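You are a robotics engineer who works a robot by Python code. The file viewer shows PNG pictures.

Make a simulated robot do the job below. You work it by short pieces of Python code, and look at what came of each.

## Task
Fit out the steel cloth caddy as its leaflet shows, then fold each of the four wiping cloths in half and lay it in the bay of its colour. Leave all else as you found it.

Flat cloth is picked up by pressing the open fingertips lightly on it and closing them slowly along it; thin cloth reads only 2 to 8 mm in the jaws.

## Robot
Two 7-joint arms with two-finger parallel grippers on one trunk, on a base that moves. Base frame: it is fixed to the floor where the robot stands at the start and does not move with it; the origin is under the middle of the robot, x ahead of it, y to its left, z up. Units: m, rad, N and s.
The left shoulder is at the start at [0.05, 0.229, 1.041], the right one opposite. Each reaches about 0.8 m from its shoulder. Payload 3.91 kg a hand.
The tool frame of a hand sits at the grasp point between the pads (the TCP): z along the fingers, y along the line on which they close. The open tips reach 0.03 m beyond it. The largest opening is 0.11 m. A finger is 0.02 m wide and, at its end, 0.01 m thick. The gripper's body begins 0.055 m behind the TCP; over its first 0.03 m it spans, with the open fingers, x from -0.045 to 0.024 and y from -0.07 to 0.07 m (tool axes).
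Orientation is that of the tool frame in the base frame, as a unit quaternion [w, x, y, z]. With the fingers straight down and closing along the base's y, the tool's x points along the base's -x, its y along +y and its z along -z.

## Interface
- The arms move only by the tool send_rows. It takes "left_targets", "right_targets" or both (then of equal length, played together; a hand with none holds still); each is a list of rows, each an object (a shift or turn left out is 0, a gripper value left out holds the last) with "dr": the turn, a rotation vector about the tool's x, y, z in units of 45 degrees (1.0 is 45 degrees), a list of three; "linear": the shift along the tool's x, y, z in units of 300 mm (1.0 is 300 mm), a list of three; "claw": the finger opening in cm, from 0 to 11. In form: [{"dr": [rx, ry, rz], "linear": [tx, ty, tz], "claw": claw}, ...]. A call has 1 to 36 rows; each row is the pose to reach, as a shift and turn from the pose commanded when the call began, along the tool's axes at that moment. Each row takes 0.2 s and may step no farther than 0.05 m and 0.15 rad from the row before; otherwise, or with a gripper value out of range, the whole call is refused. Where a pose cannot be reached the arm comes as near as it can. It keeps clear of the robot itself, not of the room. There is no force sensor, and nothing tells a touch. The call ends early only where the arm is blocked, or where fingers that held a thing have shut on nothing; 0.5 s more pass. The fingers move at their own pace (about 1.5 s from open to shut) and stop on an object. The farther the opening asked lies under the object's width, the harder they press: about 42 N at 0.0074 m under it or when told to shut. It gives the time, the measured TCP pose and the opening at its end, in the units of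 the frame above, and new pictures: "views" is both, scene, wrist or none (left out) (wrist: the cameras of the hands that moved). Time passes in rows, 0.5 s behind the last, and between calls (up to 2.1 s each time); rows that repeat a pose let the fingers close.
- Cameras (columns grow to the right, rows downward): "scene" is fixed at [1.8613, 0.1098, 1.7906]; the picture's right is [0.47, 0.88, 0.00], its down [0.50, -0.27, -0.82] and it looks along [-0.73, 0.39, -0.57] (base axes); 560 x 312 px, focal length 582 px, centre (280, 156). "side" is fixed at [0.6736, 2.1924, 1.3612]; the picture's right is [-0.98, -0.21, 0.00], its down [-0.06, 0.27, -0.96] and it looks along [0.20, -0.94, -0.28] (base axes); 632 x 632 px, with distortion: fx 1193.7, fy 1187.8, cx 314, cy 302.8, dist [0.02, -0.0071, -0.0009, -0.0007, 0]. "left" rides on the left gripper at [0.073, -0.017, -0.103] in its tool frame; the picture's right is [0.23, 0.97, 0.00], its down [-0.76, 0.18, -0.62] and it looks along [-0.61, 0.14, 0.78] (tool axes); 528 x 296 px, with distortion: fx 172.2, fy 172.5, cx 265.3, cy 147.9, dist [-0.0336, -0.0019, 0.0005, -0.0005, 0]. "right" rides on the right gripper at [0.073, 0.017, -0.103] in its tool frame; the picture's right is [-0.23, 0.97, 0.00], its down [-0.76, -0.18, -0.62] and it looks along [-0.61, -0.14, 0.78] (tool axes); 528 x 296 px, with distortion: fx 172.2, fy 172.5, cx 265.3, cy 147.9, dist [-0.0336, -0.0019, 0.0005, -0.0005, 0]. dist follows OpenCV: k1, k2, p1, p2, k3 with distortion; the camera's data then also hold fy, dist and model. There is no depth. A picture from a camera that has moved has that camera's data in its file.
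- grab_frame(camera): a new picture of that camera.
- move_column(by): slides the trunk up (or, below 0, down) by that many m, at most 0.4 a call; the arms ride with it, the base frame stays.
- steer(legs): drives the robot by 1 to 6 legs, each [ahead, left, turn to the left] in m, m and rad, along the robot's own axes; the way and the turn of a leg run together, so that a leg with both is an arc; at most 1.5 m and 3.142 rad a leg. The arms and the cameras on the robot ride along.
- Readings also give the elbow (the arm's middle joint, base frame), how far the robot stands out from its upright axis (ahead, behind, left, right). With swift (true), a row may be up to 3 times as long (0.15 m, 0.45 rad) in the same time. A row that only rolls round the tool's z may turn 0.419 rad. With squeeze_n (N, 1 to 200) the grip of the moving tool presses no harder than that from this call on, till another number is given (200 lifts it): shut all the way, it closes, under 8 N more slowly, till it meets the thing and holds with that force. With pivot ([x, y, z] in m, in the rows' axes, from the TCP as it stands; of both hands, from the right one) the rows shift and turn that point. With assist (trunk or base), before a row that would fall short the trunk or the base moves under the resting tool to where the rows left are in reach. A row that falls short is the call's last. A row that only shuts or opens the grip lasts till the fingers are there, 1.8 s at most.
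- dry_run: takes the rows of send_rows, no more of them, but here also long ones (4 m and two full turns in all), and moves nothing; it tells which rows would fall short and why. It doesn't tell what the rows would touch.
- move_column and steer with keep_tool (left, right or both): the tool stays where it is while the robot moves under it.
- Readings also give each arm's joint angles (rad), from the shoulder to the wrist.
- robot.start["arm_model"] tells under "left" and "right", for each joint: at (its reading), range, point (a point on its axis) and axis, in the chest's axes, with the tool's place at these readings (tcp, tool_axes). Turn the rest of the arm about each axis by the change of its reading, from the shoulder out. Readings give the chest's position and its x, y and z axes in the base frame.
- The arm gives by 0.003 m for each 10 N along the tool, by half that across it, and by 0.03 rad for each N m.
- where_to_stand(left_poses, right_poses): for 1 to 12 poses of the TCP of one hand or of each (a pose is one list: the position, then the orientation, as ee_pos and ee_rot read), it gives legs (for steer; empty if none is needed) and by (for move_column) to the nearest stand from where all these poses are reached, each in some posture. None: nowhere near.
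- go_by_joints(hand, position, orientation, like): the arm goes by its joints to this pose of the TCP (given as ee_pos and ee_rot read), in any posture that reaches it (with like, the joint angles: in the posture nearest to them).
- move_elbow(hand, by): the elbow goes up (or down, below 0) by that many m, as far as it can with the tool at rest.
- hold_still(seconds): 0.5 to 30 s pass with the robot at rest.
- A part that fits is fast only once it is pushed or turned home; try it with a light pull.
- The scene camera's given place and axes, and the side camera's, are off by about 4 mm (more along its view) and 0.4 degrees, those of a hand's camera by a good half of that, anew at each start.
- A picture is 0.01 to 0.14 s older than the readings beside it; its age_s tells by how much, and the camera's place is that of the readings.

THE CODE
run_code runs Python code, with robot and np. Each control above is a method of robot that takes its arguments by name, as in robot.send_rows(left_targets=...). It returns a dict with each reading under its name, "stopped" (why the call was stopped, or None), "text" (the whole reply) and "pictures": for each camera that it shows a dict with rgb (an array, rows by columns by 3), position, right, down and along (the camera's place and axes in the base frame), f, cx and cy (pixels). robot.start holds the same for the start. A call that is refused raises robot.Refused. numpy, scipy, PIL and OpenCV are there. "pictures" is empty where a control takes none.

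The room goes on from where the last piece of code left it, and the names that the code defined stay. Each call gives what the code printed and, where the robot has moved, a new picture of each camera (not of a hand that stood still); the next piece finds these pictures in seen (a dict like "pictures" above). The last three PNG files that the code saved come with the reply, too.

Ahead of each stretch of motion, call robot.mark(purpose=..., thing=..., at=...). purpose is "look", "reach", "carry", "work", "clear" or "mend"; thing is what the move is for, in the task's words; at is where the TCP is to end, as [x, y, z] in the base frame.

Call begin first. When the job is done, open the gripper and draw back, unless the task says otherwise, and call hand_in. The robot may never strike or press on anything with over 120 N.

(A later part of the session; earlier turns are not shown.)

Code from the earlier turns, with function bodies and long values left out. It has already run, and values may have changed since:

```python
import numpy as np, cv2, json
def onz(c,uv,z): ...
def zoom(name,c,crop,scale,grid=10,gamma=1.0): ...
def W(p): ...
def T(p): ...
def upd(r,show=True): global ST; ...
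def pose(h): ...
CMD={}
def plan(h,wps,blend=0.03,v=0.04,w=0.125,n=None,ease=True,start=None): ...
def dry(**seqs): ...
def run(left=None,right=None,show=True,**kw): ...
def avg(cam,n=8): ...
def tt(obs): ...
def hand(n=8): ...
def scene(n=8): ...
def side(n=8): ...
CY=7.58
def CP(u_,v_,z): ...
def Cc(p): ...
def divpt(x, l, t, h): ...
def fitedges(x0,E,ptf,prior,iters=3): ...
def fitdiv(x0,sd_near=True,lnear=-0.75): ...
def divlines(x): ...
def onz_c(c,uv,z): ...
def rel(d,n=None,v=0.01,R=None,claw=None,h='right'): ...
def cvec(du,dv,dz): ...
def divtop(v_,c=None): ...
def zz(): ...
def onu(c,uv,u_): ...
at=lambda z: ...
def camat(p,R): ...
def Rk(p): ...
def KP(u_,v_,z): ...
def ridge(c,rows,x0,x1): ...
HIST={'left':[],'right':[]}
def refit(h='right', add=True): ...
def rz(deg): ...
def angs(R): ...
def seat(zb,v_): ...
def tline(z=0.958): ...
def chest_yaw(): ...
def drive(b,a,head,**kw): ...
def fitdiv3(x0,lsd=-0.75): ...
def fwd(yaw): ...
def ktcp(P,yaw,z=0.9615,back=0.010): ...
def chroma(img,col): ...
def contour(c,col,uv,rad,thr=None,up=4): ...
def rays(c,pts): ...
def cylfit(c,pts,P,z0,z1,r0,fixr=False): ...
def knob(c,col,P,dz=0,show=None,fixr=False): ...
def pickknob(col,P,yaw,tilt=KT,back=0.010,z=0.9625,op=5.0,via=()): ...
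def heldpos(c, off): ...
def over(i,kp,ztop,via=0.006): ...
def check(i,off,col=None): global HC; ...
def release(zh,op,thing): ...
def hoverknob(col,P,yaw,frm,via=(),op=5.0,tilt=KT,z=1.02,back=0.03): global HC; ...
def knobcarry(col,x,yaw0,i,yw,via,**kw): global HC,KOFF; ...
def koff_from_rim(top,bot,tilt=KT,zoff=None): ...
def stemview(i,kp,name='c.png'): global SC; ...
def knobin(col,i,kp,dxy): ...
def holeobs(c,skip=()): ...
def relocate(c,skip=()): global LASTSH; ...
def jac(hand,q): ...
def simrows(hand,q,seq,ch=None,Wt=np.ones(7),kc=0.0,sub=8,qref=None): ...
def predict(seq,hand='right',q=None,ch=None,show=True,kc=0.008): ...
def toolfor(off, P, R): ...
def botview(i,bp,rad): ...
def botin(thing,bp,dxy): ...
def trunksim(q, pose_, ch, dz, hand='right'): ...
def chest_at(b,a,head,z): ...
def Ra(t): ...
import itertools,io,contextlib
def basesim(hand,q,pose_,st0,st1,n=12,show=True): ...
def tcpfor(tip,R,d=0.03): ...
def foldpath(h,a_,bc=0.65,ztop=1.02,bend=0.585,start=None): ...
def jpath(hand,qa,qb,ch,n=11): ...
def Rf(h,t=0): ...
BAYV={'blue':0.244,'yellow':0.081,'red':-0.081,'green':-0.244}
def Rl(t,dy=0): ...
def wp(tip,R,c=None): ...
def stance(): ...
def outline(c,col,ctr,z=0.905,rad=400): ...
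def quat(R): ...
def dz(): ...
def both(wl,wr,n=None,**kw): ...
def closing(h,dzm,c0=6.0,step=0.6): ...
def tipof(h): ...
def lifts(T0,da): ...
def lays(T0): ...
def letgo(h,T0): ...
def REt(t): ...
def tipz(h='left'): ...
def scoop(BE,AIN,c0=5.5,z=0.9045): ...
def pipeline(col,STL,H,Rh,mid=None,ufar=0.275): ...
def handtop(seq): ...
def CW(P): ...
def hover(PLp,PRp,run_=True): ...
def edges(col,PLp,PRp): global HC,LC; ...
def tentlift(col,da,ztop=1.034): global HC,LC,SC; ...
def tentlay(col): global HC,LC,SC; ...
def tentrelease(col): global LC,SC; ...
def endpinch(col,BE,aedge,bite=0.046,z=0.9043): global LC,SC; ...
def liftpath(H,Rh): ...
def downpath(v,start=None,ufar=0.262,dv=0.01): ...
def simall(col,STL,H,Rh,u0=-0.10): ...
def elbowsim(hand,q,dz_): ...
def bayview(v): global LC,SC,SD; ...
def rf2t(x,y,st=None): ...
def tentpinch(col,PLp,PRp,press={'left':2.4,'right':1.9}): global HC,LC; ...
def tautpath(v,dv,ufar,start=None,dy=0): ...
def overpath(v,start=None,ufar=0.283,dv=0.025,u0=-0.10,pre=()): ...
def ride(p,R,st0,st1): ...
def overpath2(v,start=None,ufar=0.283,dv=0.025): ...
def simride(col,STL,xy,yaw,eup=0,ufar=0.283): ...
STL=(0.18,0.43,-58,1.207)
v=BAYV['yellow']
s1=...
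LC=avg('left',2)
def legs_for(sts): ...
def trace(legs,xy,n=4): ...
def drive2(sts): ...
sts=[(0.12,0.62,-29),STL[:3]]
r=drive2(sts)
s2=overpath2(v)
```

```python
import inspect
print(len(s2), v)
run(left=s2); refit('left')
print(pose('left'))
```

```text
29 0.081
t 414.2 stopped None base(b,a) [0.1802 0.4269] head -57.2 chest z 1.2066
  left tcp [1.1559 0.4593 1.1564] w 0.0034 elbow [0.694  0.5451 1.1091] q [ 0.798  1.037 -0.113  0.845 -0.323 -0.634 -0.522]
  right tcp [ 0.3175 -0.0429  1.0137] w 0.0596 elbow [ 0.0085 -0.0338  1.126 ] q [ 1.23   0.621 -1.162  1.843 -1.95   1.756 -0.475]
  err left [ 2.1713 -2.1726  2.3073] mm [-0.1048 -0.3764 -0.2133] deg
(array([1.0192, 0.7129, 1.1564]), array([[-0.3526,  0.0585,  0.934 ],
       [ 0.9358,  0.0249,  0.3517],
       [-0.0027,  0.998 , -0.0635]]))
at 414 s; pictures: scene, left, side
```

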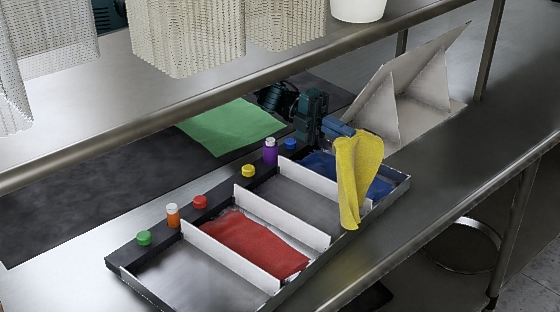

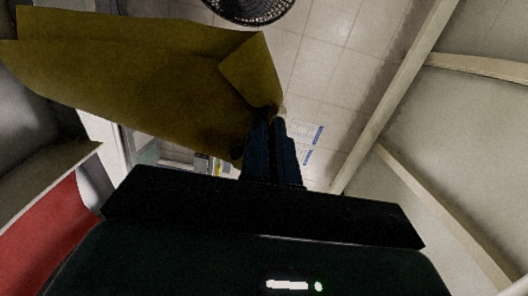

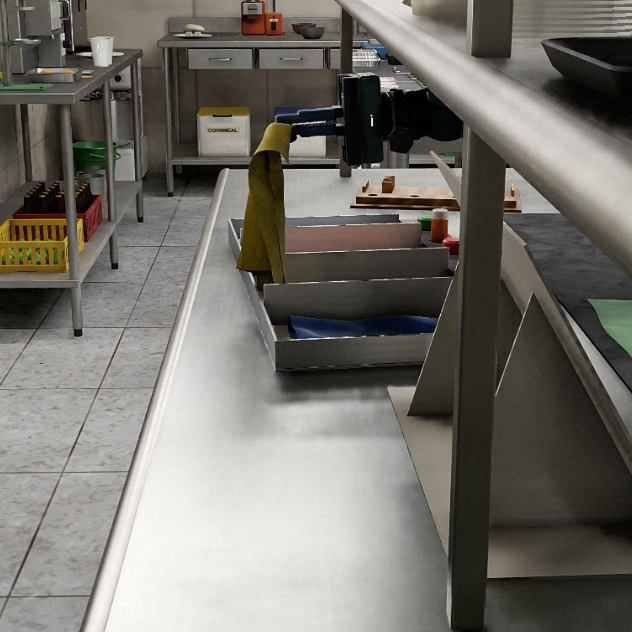

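```python
SC=scene(); SD=side()
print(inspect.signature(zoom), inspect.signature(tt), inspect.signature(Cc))
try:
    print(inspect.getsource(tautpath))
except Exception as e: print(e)
zoom(SC,(310,110,410,250),7,'/tmp/z1.png') if False else None
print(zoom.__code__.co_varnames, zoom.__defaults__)
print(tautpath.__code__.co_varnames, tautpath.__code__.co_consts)
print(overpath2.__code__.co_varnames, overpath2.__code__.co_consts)
```

```text
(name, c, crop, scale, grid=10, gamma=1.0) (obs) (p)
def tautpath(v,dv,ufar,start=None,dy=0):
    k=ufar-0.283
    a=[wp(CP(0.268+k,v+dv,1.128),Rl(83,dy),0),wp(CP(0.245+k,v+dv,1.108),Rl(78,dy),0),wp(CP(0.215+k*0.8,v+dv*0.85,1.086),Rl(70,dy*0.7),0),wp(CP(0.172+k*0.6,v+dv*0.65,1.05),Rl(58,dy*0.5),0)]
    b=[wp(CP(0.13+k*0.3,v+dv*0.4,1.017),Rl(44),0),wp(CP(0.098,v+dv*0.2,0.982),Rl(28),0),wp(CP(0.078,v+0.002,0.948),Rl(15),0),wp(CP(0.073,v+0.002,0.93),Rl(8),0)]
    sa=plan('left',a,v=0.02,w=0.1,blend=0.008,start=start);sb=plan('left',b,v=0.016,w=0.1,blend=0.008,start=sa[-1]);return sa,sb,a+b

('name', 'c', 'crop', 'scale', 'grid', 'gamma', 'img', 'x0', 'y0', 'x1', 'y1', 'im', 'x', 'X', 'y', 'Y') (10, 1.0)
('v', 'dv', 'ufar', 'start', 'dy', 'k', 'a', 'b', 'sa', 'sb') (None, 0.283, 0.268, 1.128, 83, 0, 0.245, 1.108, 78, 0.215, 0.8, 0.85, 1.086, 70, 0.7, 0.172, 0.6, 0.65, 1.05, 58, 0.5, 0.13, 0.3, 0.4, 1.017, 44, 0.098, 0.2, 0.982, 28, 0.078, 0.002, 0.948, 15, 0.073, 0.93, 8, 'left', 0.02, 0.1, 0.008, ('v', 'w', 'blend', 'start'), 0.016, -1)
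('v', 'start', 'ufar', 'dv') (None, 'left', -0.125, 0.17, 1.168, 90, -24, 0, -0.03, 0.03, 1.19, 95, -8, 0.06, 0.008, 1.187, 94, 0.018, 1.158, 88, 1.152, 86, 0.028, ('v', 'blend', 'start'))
at 416 s; pictures: none, as the robot has not moved
```

```python
zoom('z1',SC,(310,110,410,250),7)
zoom('z2',SD,(215,100,335,310),5,gamma=0.7)
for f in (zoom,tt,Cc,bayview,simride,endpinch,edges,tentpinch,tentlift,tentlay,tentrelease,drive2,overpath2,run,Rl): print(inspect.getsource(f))
```

```text
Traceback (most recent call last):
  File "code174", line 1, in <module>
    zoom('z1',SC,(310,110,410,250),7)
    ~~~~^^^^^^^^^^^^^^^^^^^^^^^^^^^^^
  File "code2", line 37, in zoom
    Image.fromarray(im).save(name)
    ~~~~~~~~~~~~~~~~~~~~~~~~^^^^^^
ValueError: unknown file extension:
at 416 s; pictures: none, as the robot has not moved
```

```python
zoom('z1.png',SC,(310,110,410,250),7)
zoom('z2.png',SD,(215,100,335,310),5,gamma=0.7)
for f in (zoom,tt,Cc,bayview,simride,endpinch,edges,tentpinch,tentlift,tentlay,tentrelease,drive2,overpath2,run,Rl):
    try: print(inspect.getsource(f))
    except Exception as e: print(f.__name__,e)
```

```text
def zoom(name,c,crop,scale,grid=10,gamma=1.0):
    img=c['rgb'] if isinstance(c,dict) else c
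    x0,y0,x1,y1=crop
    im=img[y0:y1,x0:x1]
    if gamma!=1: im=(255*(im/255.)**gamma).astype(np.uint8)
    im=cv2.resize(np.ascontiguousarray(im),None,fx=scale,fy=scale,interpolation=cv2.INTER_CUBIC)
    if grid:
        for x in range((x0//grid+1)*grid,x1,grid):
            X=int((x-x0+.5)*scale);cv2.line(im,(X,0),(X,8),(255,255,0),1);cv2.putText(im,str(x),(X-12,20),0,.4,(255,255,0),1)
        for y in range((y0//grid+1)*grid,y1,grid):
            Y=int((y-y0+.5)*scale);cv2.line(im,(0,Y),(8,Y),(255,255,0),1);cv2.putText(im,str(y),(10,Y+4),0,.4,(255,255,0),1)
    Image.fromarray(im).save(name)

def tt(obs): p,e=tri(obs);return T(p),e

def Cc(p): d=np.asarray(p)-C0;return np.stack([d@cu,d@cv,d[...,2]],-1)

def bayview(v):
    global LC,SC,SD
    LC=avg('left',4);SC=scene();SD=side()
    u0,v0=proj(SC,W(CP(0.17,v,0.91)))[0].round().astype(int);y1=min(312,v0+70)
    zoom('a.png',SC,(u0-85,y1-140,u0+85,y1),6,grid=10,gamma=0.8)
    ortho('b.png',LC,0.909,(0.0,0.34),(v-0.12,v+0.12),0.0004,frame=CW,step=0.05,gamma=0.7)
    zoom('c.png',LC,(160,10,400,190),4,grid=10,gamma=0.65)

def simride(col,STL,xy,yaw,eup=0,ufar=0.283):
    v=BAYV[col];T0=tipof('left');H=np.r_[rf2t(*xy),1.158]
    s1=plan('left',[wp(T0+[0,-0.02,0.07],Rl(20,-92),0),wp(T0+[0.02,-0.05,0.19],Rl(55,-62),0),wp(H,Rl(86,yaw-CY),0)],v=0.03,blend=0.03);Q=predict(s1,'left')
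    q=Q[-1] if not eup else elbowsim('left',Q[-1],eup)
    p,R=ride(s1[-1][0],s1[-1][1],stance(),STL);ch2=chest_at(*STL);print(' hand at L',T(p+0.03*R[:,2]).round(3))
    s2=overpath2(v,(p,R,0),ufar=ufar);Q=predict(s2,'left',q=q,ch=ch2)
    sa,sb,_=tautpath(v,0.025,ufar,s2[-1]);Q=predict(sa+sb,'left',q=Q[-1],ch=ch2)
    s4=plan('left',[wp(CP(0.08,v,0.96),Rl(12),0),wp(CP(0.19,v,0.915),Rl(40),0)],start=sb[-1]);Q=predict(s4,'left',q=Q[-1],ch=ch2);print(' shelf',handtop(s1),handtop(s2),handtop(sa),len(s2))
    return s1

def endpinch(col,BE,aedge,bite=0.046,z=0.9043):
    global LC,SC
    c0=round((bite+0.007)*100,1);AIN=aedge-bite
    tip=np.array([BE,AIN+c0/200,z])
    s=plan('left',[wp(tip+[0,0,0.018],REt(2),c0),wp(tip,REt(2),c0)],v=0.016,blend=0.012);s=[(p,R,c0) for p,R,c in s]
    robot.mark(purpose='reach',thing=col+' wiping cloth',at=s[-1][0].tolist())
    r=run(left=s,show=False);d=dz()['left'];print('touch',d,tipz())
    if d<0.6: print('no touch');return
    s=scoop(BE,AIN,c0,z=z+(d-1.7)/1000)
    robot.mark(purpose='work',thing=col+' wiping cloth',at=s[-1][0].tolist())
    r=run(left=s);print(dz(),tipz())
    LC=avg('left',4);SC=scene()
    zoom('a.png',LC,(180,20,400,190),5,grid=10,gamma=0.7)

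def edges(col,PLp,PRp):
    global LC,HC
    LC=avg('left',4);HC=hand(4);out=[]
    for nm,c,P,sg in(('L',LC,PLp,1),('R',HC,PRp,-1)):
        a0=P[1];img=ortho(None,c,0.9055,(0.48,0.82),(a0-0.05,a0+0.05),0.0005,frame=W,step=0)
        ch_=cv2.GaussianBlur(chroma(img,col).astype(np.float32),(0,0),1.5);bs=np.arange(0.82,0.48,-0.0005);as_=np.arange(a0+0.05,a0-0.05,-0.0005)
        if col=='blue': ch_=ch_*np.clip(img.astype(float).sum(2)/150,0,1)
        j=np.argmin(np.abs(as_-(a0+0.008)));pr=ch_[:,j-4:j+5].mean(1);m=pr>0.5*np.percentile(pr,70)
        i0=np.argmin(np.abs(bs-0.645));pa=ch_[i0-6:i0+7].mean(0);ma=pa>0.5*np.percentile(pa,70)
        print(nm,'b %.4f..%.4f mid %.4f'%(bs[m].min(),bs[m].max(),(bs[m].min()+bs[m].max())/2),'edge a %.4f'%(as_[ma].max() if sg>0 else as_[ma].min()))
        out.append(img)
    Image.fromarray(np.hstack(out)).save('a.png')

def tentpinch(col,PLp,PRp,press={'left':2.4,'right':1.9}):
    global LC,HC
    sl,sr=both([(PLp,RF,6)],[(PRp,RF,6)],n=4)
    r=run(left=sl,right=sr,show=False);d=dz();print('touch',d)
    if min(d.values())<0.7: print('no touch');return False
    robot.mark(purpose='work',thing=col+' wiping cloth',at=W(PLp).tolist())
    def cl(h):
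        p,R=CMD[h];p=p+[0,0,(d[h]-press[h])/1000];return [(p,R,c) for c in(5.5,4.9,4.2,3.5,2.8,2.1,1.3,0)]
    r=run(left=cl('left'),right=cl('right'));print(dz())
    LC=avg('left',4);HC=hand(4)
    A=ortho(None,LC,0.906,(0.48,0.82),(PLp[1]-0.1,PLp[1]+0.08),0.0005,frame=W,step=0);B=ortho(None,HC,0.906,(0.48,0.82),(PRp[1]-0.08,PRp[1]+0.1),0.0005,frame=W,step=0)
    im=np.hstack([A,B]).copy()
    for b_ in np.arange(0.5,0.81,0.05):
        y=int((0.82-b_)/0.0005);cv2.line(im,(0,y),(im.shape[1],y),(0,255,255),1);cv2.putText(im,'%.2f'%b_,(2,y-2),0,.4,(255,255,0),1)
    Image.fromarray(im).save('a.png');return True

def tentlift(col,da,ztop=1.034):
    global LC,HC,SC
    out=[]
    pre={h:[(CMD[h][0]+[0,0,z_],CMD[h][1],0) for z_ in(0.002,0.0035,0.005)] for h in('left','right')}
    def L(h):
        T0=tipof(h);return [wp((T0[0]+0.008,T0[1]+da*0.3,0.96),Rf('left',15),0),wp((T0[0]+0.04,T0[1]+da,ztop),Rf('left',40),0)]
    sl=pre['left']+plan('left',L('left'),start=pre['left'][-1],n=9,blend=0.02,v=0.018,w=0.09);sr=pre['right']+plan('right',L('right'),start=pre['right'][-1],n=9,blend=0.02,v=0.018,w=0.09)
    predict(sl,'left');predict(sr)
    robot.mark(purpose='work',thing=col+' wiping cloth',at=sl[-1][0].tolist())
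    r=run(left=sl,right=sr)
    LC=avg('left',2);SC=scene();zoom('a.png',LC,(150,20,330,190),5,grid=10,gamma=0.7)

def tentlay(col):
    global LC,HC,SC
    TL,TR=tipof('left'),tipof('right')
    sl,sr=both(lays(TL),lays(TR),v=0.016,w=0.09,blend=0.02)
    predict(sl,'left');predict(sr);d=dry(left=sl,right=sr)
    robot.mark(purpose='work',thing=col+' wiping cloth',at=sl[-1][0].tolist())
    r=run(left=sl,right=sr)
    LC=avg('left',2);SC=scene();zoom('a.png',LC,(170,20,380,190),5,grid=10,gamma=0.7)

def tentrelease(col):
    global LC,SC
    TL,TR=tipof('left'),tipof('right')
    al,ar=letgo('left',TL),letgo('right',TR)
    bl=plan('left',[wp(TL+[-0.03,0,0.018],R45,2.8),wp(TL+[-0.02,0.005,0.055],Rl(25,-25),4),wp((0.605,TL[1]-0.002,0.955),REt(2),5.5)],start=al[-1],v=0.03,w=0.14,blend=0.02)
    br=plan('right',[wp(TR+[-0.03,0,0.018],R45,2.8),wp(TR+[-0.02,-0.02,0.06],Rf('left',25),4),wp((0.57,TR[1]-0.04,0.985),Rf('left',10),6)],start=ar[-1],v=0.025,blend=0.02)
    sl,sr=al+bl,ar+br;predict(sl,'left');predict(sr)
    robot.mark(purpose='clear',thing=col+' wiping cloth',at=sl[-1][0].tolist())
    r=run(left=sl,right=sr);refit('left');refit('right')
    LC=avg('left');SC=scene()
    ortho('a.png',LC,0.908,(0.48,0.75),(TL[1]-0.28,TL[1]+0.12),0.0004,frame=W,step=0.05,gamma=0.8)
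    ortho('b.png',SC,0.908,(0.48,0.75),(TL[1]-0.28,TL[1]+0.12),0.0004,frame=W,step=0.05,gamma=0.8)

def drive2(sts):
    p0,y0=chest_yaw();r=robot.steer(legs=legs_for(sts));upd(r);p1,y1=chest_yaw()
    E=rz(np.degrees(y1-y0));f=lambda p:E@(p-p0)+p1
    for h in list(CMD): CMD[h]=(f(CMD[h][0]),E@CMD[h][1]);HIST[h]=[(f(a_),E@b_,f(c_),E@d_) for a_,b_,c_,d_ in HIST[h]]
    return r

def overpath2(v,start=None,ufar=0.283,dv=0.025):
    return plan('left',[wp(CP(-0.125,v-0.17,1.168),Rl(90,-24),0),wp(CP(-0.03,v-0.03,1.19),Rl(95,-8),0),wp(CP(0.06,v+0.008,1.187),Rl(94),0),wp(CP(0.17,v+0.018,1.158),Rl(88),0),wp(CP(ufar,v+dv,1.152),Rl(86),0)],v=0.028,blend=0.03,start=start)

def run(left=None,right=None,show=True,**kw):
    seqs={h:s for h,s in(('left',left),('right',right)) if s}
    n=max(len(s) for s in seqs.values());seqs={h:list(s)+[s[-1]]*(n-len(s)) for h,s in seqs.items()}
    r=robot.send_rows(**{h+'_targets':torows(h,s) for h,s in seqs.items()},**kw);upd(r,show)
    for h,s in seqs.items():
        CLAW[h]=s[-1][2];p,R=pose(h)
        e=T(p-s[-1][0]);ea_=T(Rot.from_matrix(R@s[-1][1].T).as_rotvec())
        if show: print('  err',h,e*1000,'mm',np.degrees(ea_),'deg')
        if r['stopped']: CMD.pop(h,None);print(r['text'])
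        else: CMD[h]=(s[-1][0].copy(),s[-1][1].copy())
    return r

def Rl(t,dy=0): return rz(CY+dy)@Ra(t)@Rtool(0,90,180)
at 416 s; pictures: z1.png, z2.png
```

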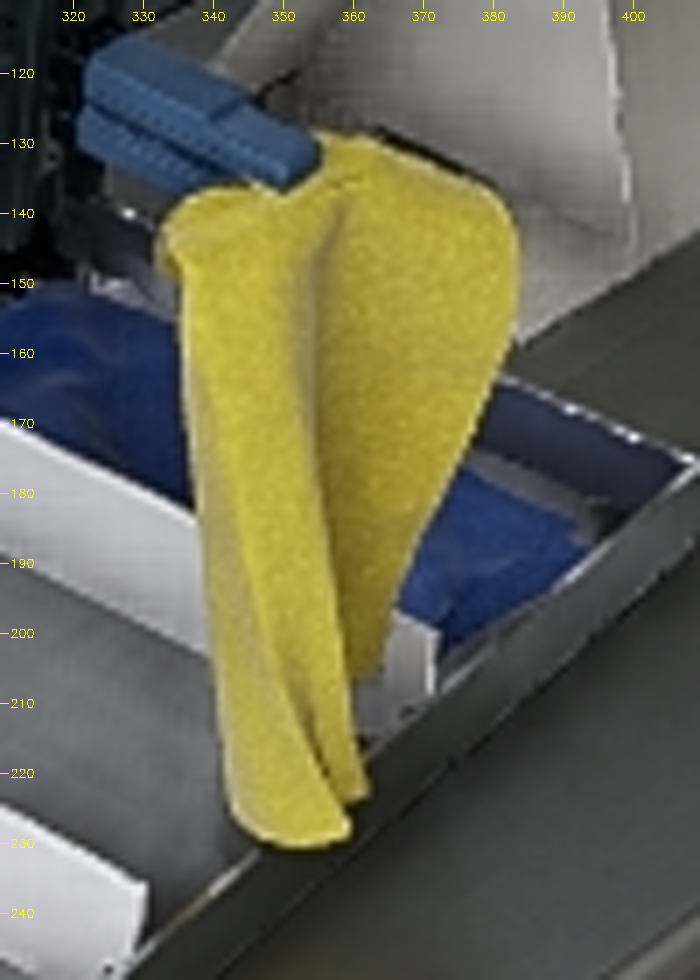

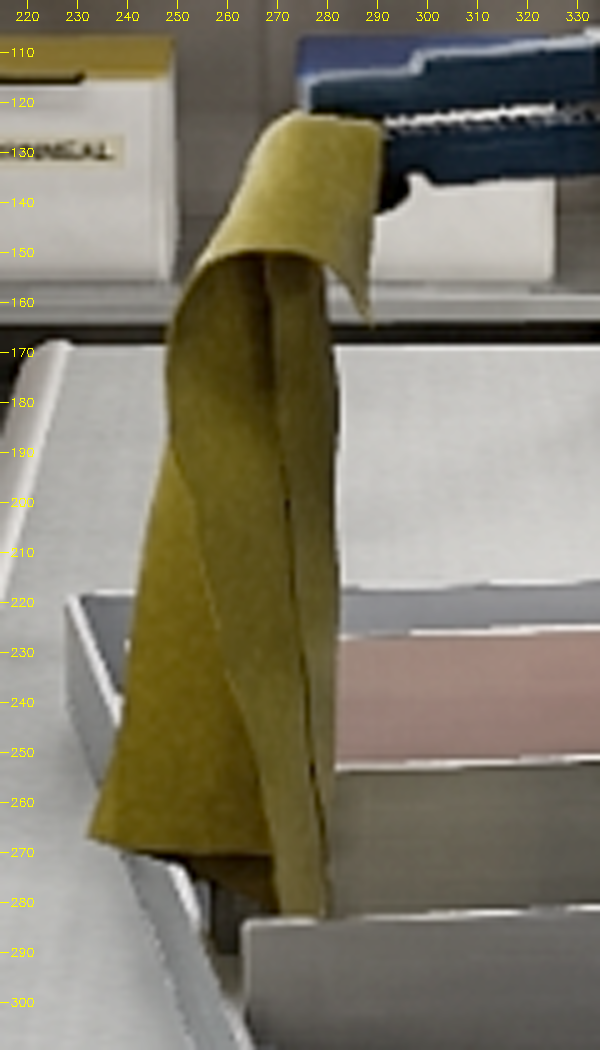

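```python
print('tip',Cc(tipof('left')))
for a in [(359,228),(362,223),(363,206),(343,224),(350,230),(360,206)]:
    for b in [(232.5,267),(270,283),(279,283),(250,270),(268,281)]:
        p,e=tt([(SC,a),(SD,b)]);print(a,b,Cc(p).round(3),np.round(e,4))
for a,b in [((383,150),(255,155)),((383,150),(289,163)),((333,143),(296,137))]:
    p,e=tt([(SC,a),(SD,b)]);print(a,b,Cc(p).round(3),np.round(e,4))
LC=avg('left',4); zoom('z3.png',LC,(0,0,300,200),4,gamma=0.6)
```

```text
tip [0.2843 0.1038 1.154 ]
(359, 228) (232.5, 267) [0.341 0.066 0.959] [0. 0.]
(359, 228) (270, 283) [0.309 0.097 0.935] [0.0162 0.0162]
(359, 228) (279, 283) [0.302 0.101 0.934] [0.0213 0.0213]
(359, 228) (250, 270) [0.327 0.077 0.952] [0.0091 0.0091]
(359, 228) (268, 281) [0.311 0.094 0.938] [0.0157 0.0157]
(362, 223) (232.5, 267) [0.341 0.079 0.963] [0.0014 0.0014]
(362, 223) (270, 283) [0.309 0.11  0.94 ] [0.0146 0.0146]
(362, 223) (279, 283) [0.302 0.115 0.938] [0.0196 0.0196]
(362, 223) (250, 270) [0.327 0.09  0.957] [0.0076 0.0076]
(362, 223) (268, 281) [0.311 0.108 0.942] [0.0141 0.0141]
(363, 206) (232.5, 267) [0.333 0.109 0.977] [0.0134 0.0134]
(363, 206) (270, 283) [0.301 0.14  0.954] [0.0018 0.0018]
(363, 206) (279, 283) [0.294 0.144 0.953] [0.0067 0.0067]
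(363, 206) (250, 270) [0.319 0.119 0.971] [0.0048 0.0048]
(363, 206) (268, 281) [0.303 0.137 0.957] [0.0014 0.0014]
(343, 224) (232.5, 267) [0.327 0.046 0.961] [0.015 0.015]
(343, 224) (270, 283) [0.293 0.076 0.937] [0.0009 0.0009]
(343, 224) (279, 283) [0.286 0.081 0.935] [0.006 0.006]
(343, 224) (250, 270) [0.312 0.057 0.954] [0.006 0.006]
(343, 224) (268, 281) [0.295 0.074 0.94 ] [0.0004 0.0004]
(350, 230) (232.5, 267) [0.335 0.048 0.957] [0.0053 0.0053]
(350, 230) (270, 283) [0.302 0.079 0.933] [0.0109 0.0109]
(350, 230) (279, 283) [0.295 0.083 0.931] [0.016 0.016]
(350, 230) (250, 270) [0.321 0.059 0.95 ] [0.0038 0.0038]
(350, 230) (268, 281) [0.304 0.076 0.935] [0.0104 0.0104]
(360, 206) (232.5, 267) [0.331 0.103 0.977] [0.0157 0.0157]
(360, 206) (270, 283) [0.299 0.135 0.954] [0.0005 0.0005]
(360, 206) (279, 283) [0.292 0.139 0.952] [0.0044 0.0044]
(360, 206) (250, 270) [0.316 0.114 0.97 ] [0.0071 0.0071]
(360, 206) (268, 281) [0.3   0.132 0.956] [0.0009 0.0009]
(383, 150) (255, 155) [0.324 0.149 1.118] [0.0081 0.0081]
(383, 150) (289, 163) [0.297 0.179 1.104] [0.0218 0.0218]
(333, 143) (296, 137) [0.255 0.075 1.134] [0.0014 0.0014]
at 416 s; pictures: z3.png
```

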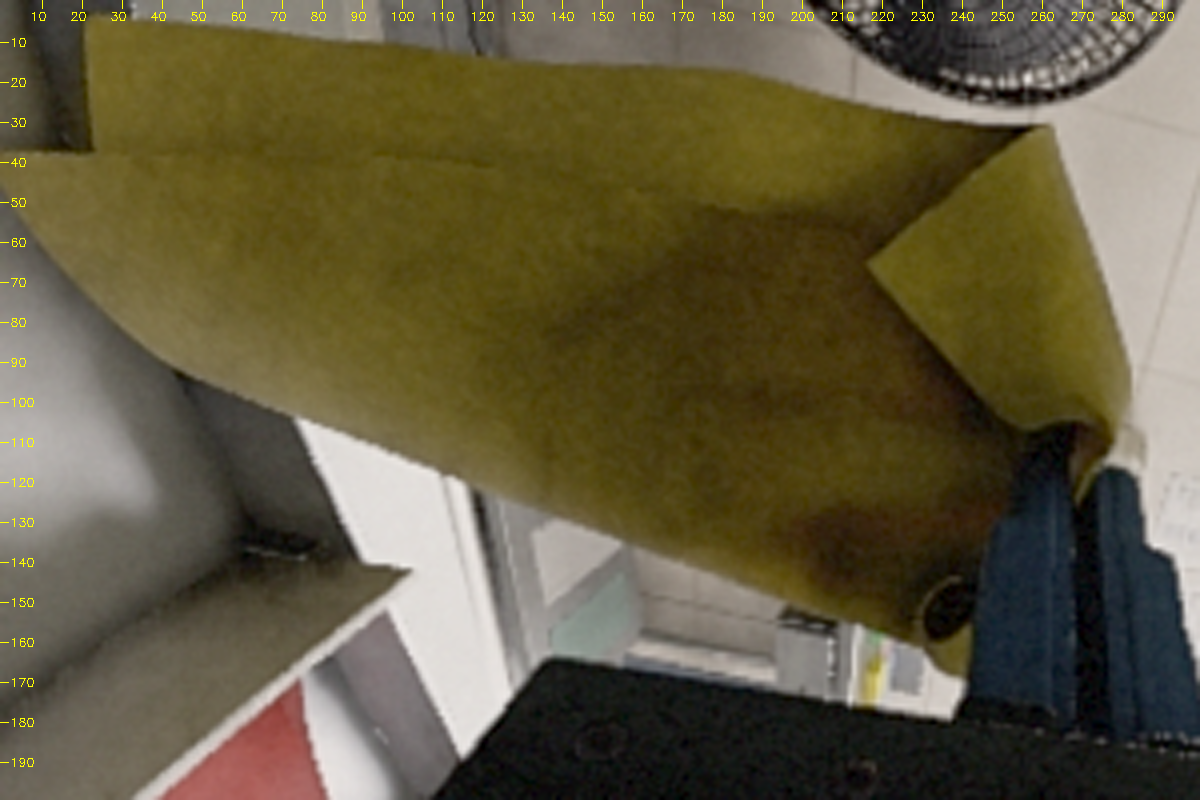

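```python
sa,sb,_=tautpath(v,0.031,0.280)
Q=predict(sa+sb,'left'); print(handtop(sa))
robot.mark(purpose='carry',thing='yellow wiping cloth',at=sb[-1][0].tolist())
run(left=sa)
bayview(v)
```

```text
pred q [ 0.69  0.99 -0.06  0.96  0.7  -1.71 -0.93] elbow z 1.083..1.105 end [0.686 0.546 1.087] lip clear el 0.104 wr 0.143 wr z max 1.177 err 0.0000 limit margin [1.26 1.39 2.47 0.86 2.16 0.3  2.07]
0.03
t 418.6 stopped None base(b,a) [0.1802 0.4269] head -57.2 chest z 1.2066
  left tcp [1.0462 0.4424 1.0664] w 0.0031 elbow [0.6689 0.6126 1.0861] q [ 0.3    1.124  0.106  1.382  0.253 -1.229 -0.646]
  right tcp [ 0.3175 -0.0429  1.0137] w 0.0596 elbow [ 0.0085 -0.0338  1.126 ] q [ 1.23   0.621 -1.162  1.843 -1.95   1.756 -0.475]
  err left [-0.7294 -0.0485  0.5024] mm [ 0.0968 -0.0336 -0.0412] deg
at 419 s; pictures: scene, left, side, a.png, b.png, c.png
```

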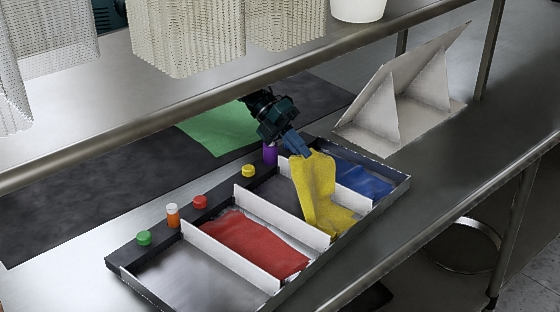

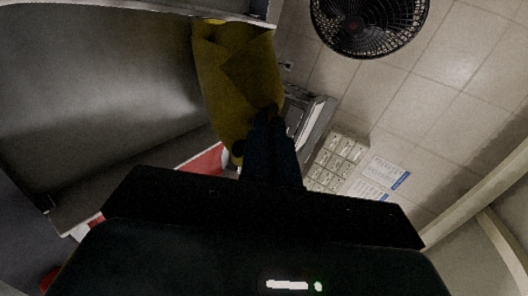

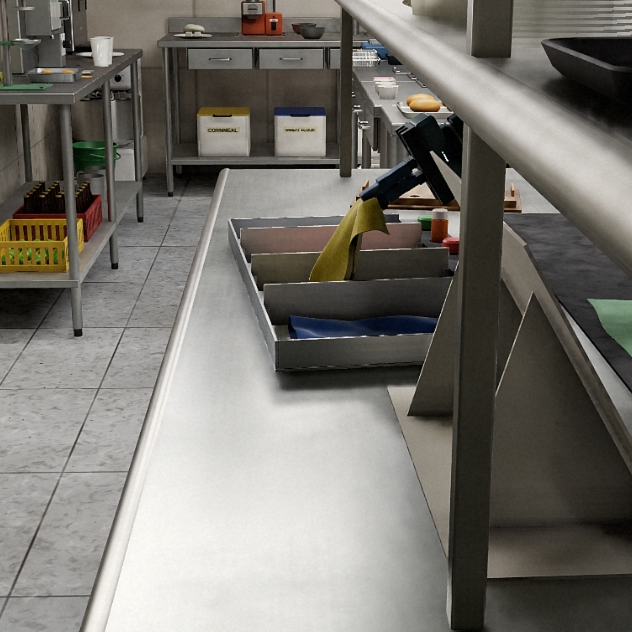

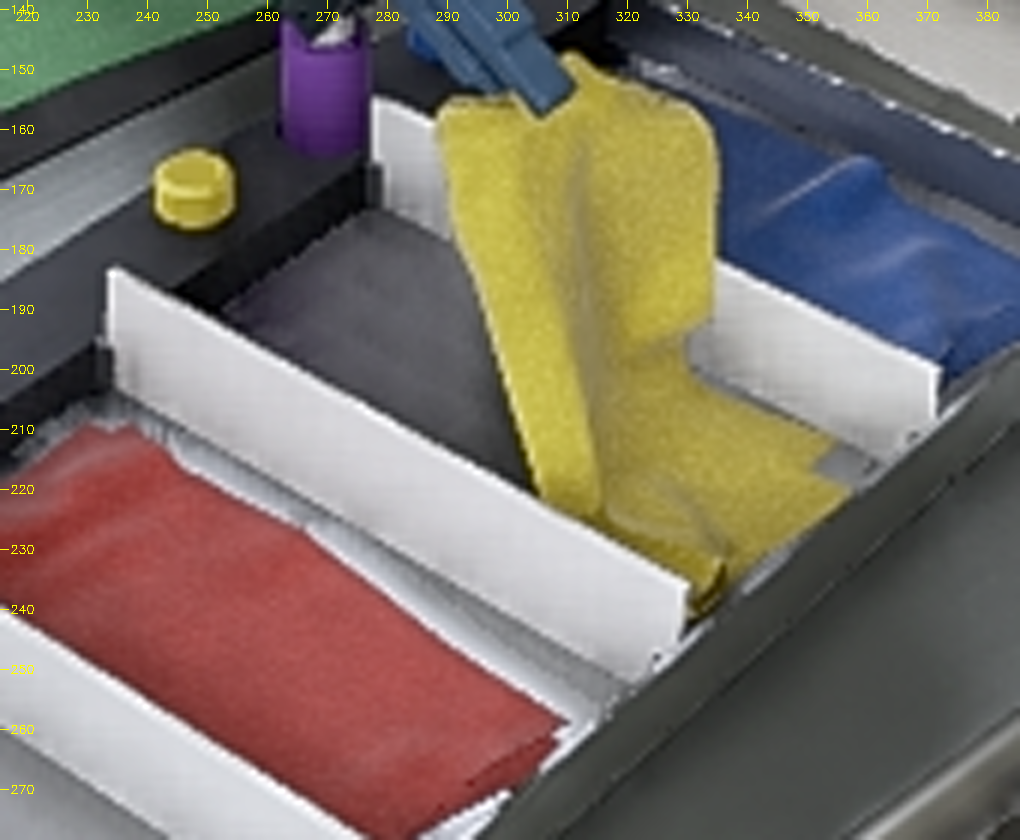

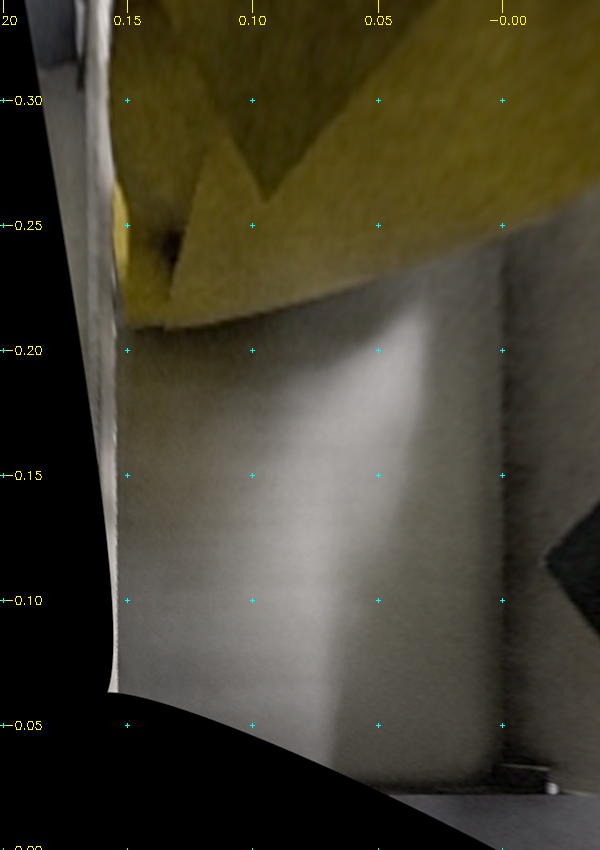

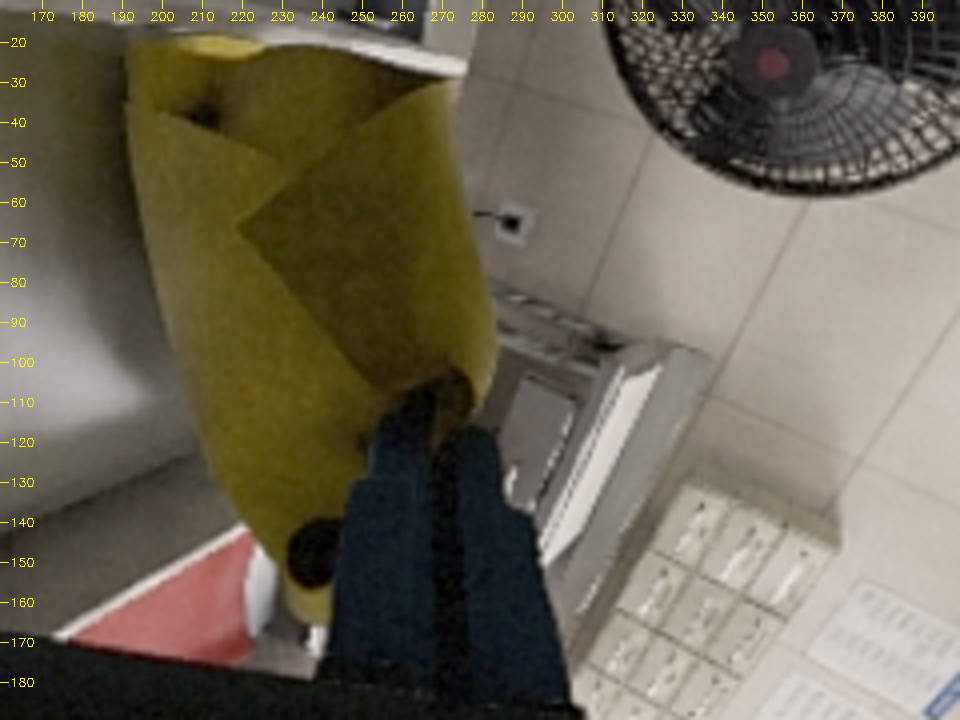

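```python
for uv,z in [((356,212),0.909),((351,216),0.909),((357,220),0.908),((337,234),0.909),((330,199),0.909),((336,230),0.925),((330,241),0.92),((334,192),0.94),((320,196),0.925)]:
    print(uv,z,Cc(T(onz(SC,uv,z))).round(3))
print(Cc(tipof('left')))
zoom('z1.png',SC,(290,170,380,260),10,gamma=0.9)
zoom('z2.png',SD,(290,180,410,300),7,gamma=0.7)
```

```text
(356, 212) 0.909 [0.275 0.158 0.909]
(351, 216) 0.909 [0.274 0.139 0.909]
(357, 220) 0.908 [0.292 0.137 0.908]
(337, 234) 0.909 [0.286 0.067 0.909]
(330, 199) 0.909 [0.199 0.158 0.909]
(336, 230) 0.925 [0.287 0.061 0.925]
(330, 241) 0.92 [0.295 0.028 0.92 ]
(334, 192) 0.94 [0.213 0.153 0.94 ]
(320, 196) 0.925 [0.186 0.135 0.925]
[0.1702 0.1012 1.05  ]
at 419 s; pictures: z1.png, z2.png
```

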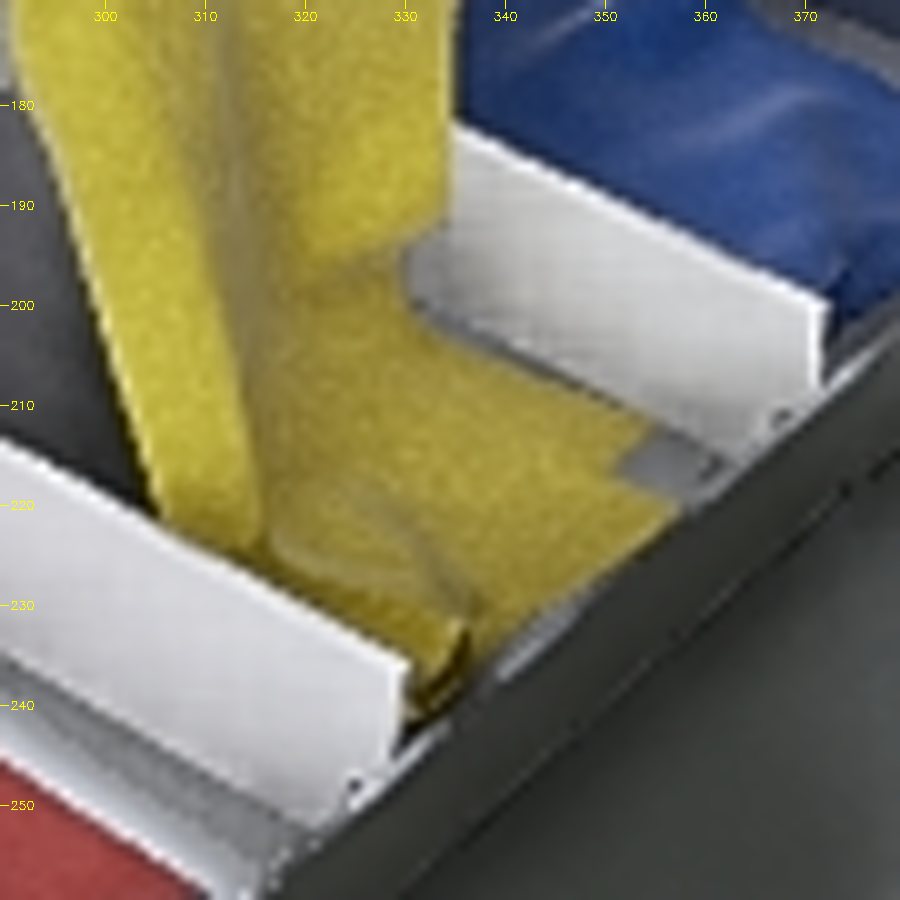

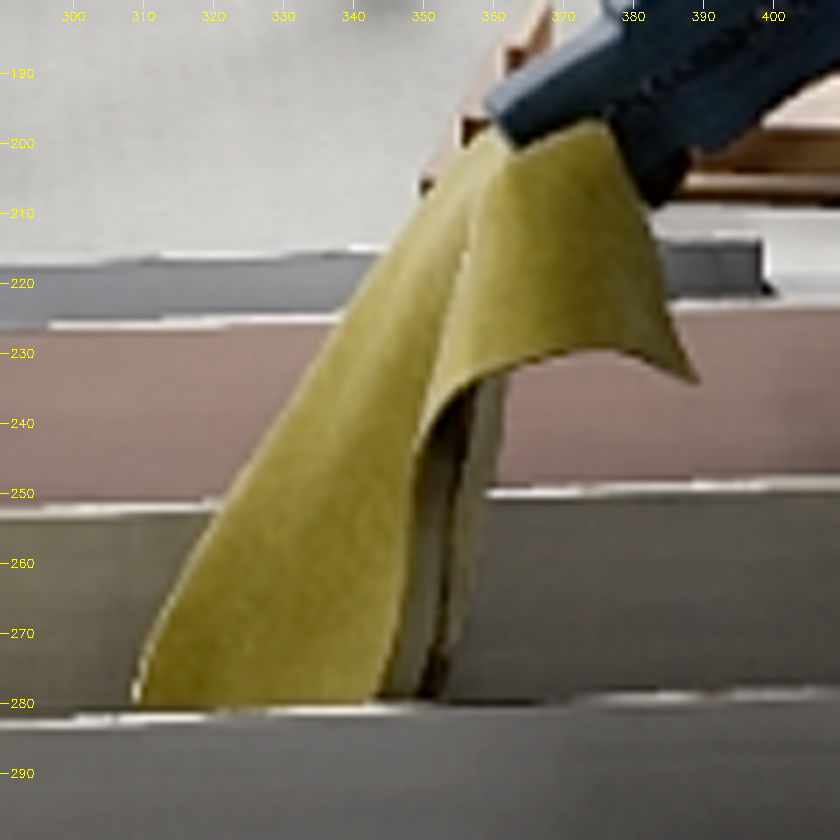

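```python
b_=[wp(CP(0.129,v+0.004,1.017),Rl(44),0),wp(CP(0.098,v-0.002,0.982),Rl(28),0),wp(CP(0.077,v-0.003,0.948),Rl(15),0),wp(CP(0.071,v-0.002,0.93),Rl(8),0)]
sb=plan('left',b_,v=0.016,w=0.1,blend=0.008);predict(sb,'left')
robot.mark(purpose='carry',thing='yellow wiping cloth',at=sb[-1][0].tolist())
run(left=sb)
bayview(v)
```

```text
pred q [ 0.69  0.98 -0.05  0.97  0.68 -1.72 -0.93] elbow z 1.080..1.086 end [0.685 0.542 1.085] lip clear el 0.124 wr 0.144 wr z max 1.177 err 0.0000 limit margin [1.27 1.38 2.47 0.93 2.19 0.29 2.07]
t 421.3 stopped None base(b,a) [0.1802 0.4269] head -57.2 chest z 1.2066
  left tcp [0.9718 0.41   0.96  ] w 0.0031 elbow [0.6847 0.5411 1.083 ] q [ 0.684  0.972 -0.033  0.979  0.663 -1.724 -0.932]
  right tcp [ 0.3175 -0.0429  1.0137] w 0.0596 elbow [ 0.0085 -0.0338  1.126 ] q [ 1.23   0.621 -1.162  1.843 -1.95   1.756 -0.475]
  err left [-0.8237 -0.1822  0.292 ] mm [ 0.2535 -0.1698 -0.1026] deg
at 421 s; pictures: scene, left, side, a.png, b.png, c.png
```

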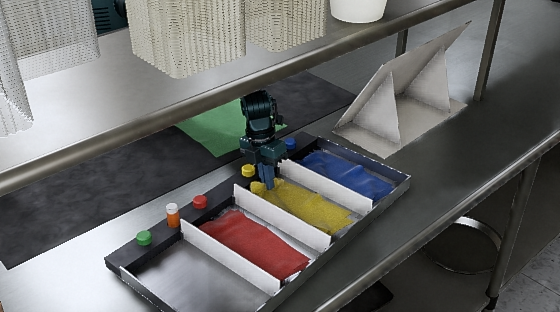

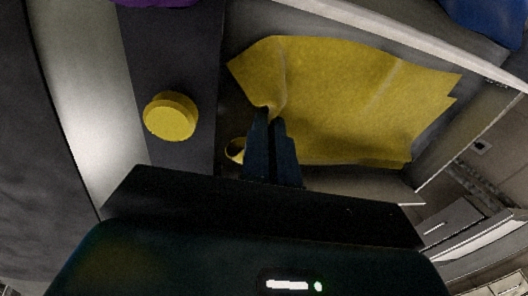

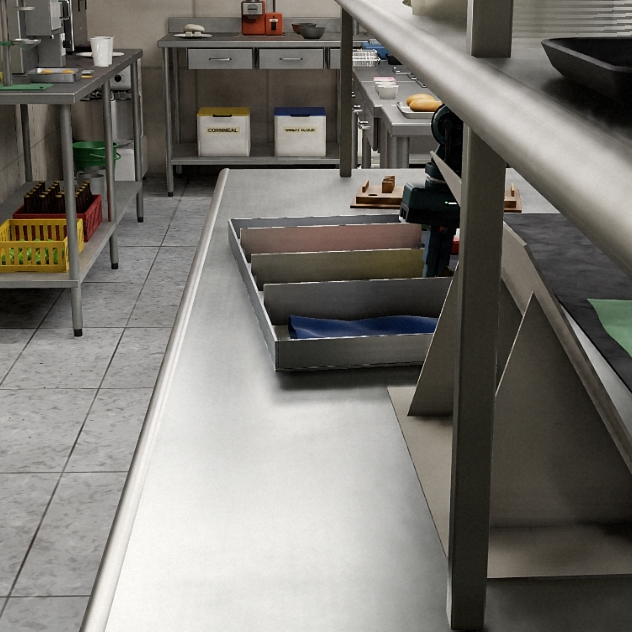

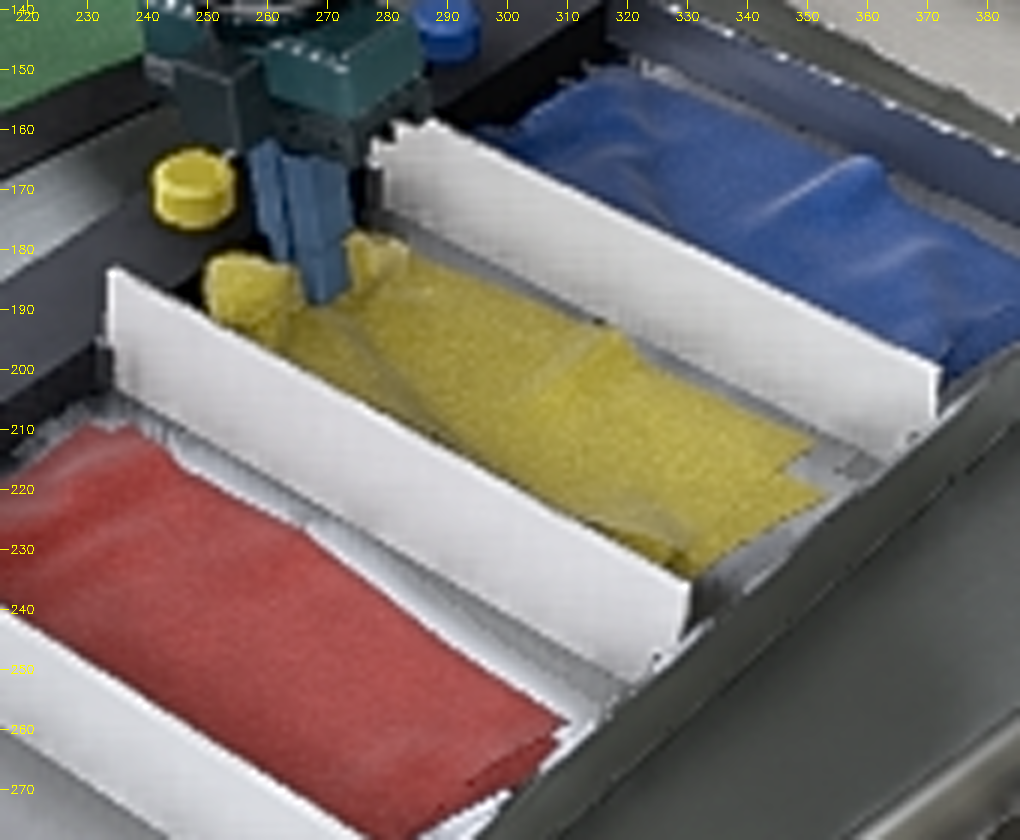

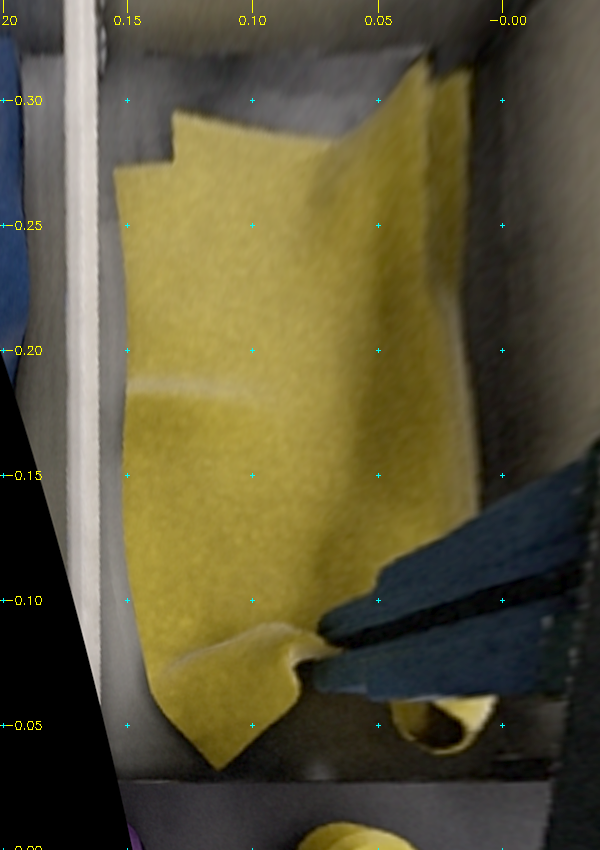

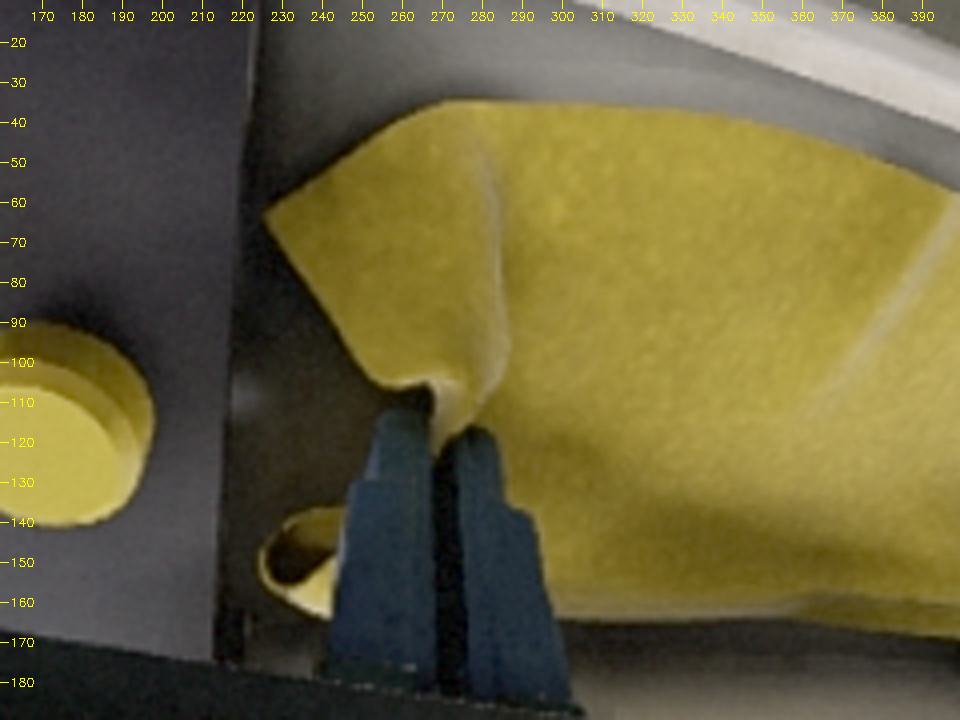

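```python
p=wp(CP(0.067,v-0.002,0.924),Rl(8),3.4)
s=[p]*3
s+=plan('left',[wp(CP(0.072,v,0.962),Rl(12),3.4)],start=s[-1],v=0.02)
robot.mark(purpose='clear',thing='yellow wiping cloth',at=s[-1][0].tolist())
run(left=s)
bayview(v)
```

```text
Traceback (most recent call last):
  File "code180", line 5, in <module>
    run(left=s)
    ~~~^^^^^^^^
  File "code5", line 66, in run
    r=robot.send_rows(**{h+'_targets':torows(h,s) for h,s in seqs.items()},**kw);upd(r,show)
Refused: row 1 steps farther than a row can; nothing moved
at 421 s; pictures: scene, side
```

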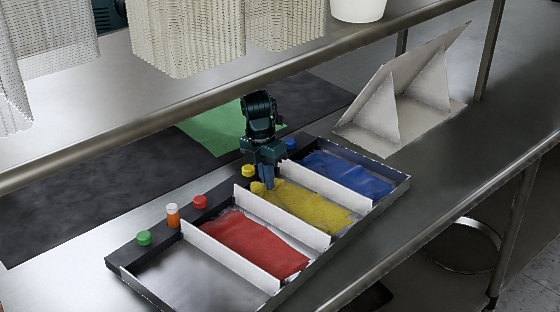

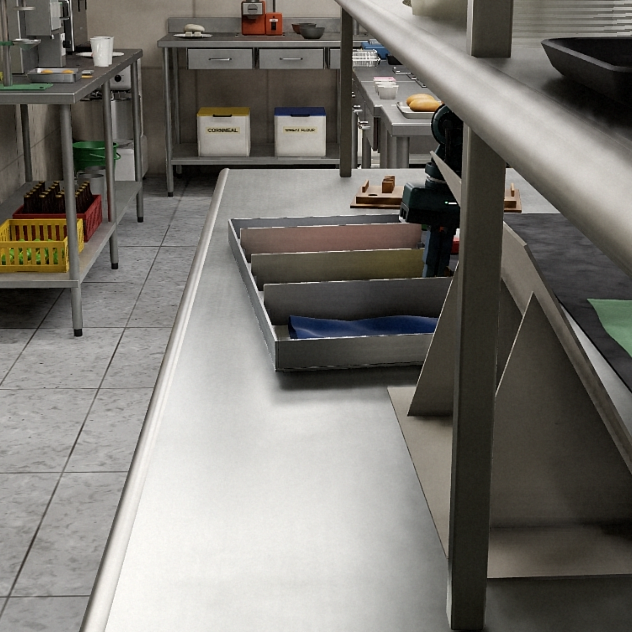

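```python
q_=plan('left',[wp(CP(0.067,v-0.002,0.924),Rl(8),3.4)])[-1]
s=[(q_[0],q_[1],3.4)]*3
s+=plan('left',[wp(CP(0.072,v,0.962),Rl(12),3.4)],start=s[-1],v=0.02)
print(np.round([x[0]-CMD['left'][0] for x in s],4))
robot.mark(purpose='clear',thing='yellow wiping cloth',at=s[-1][0].tolist())
run(left=s)
bayview(v)
```

```text
[[-0.0037 -0.0014 -0.006 ]
 [-0.0037 -0.0014 -0.006 ]
 [-0.0037 -0.0014 -0.006 ]
 [-0.0034 -0.0009  0.0006]
 [-0.0027  0.0001  0.0138]
 [-0.002   0.0011  0.027 ]
 [-0.0017  0.0015  0.0316]]
t 423.0 stopped None base(b,a) [0.1802 0.4269] head -57.2 chest z 1.2066
  left tcp [0.9714 0.4127 0.9919] w 0.0342 elbow [0.6847 0.5534 1.088 ] q [ 0.656  1.011 -0.009  1.093  0.665 -1.759 -0.894]
  right tcp [ 0.3175 -0.0429  1.0137] w 0.0596 elbow [ 0.0085 -0.0338  1.126 ] q [ 1.23   0.621 -1.162  1.843 -1.95   1.756 -0.475]
  err left [0.0942 0.6379 0.5556] mm [-0.1346  0.0442 -0.0734] deg
at 423 s; pictures: scene, left, side, a.png, b.png, c.png
```

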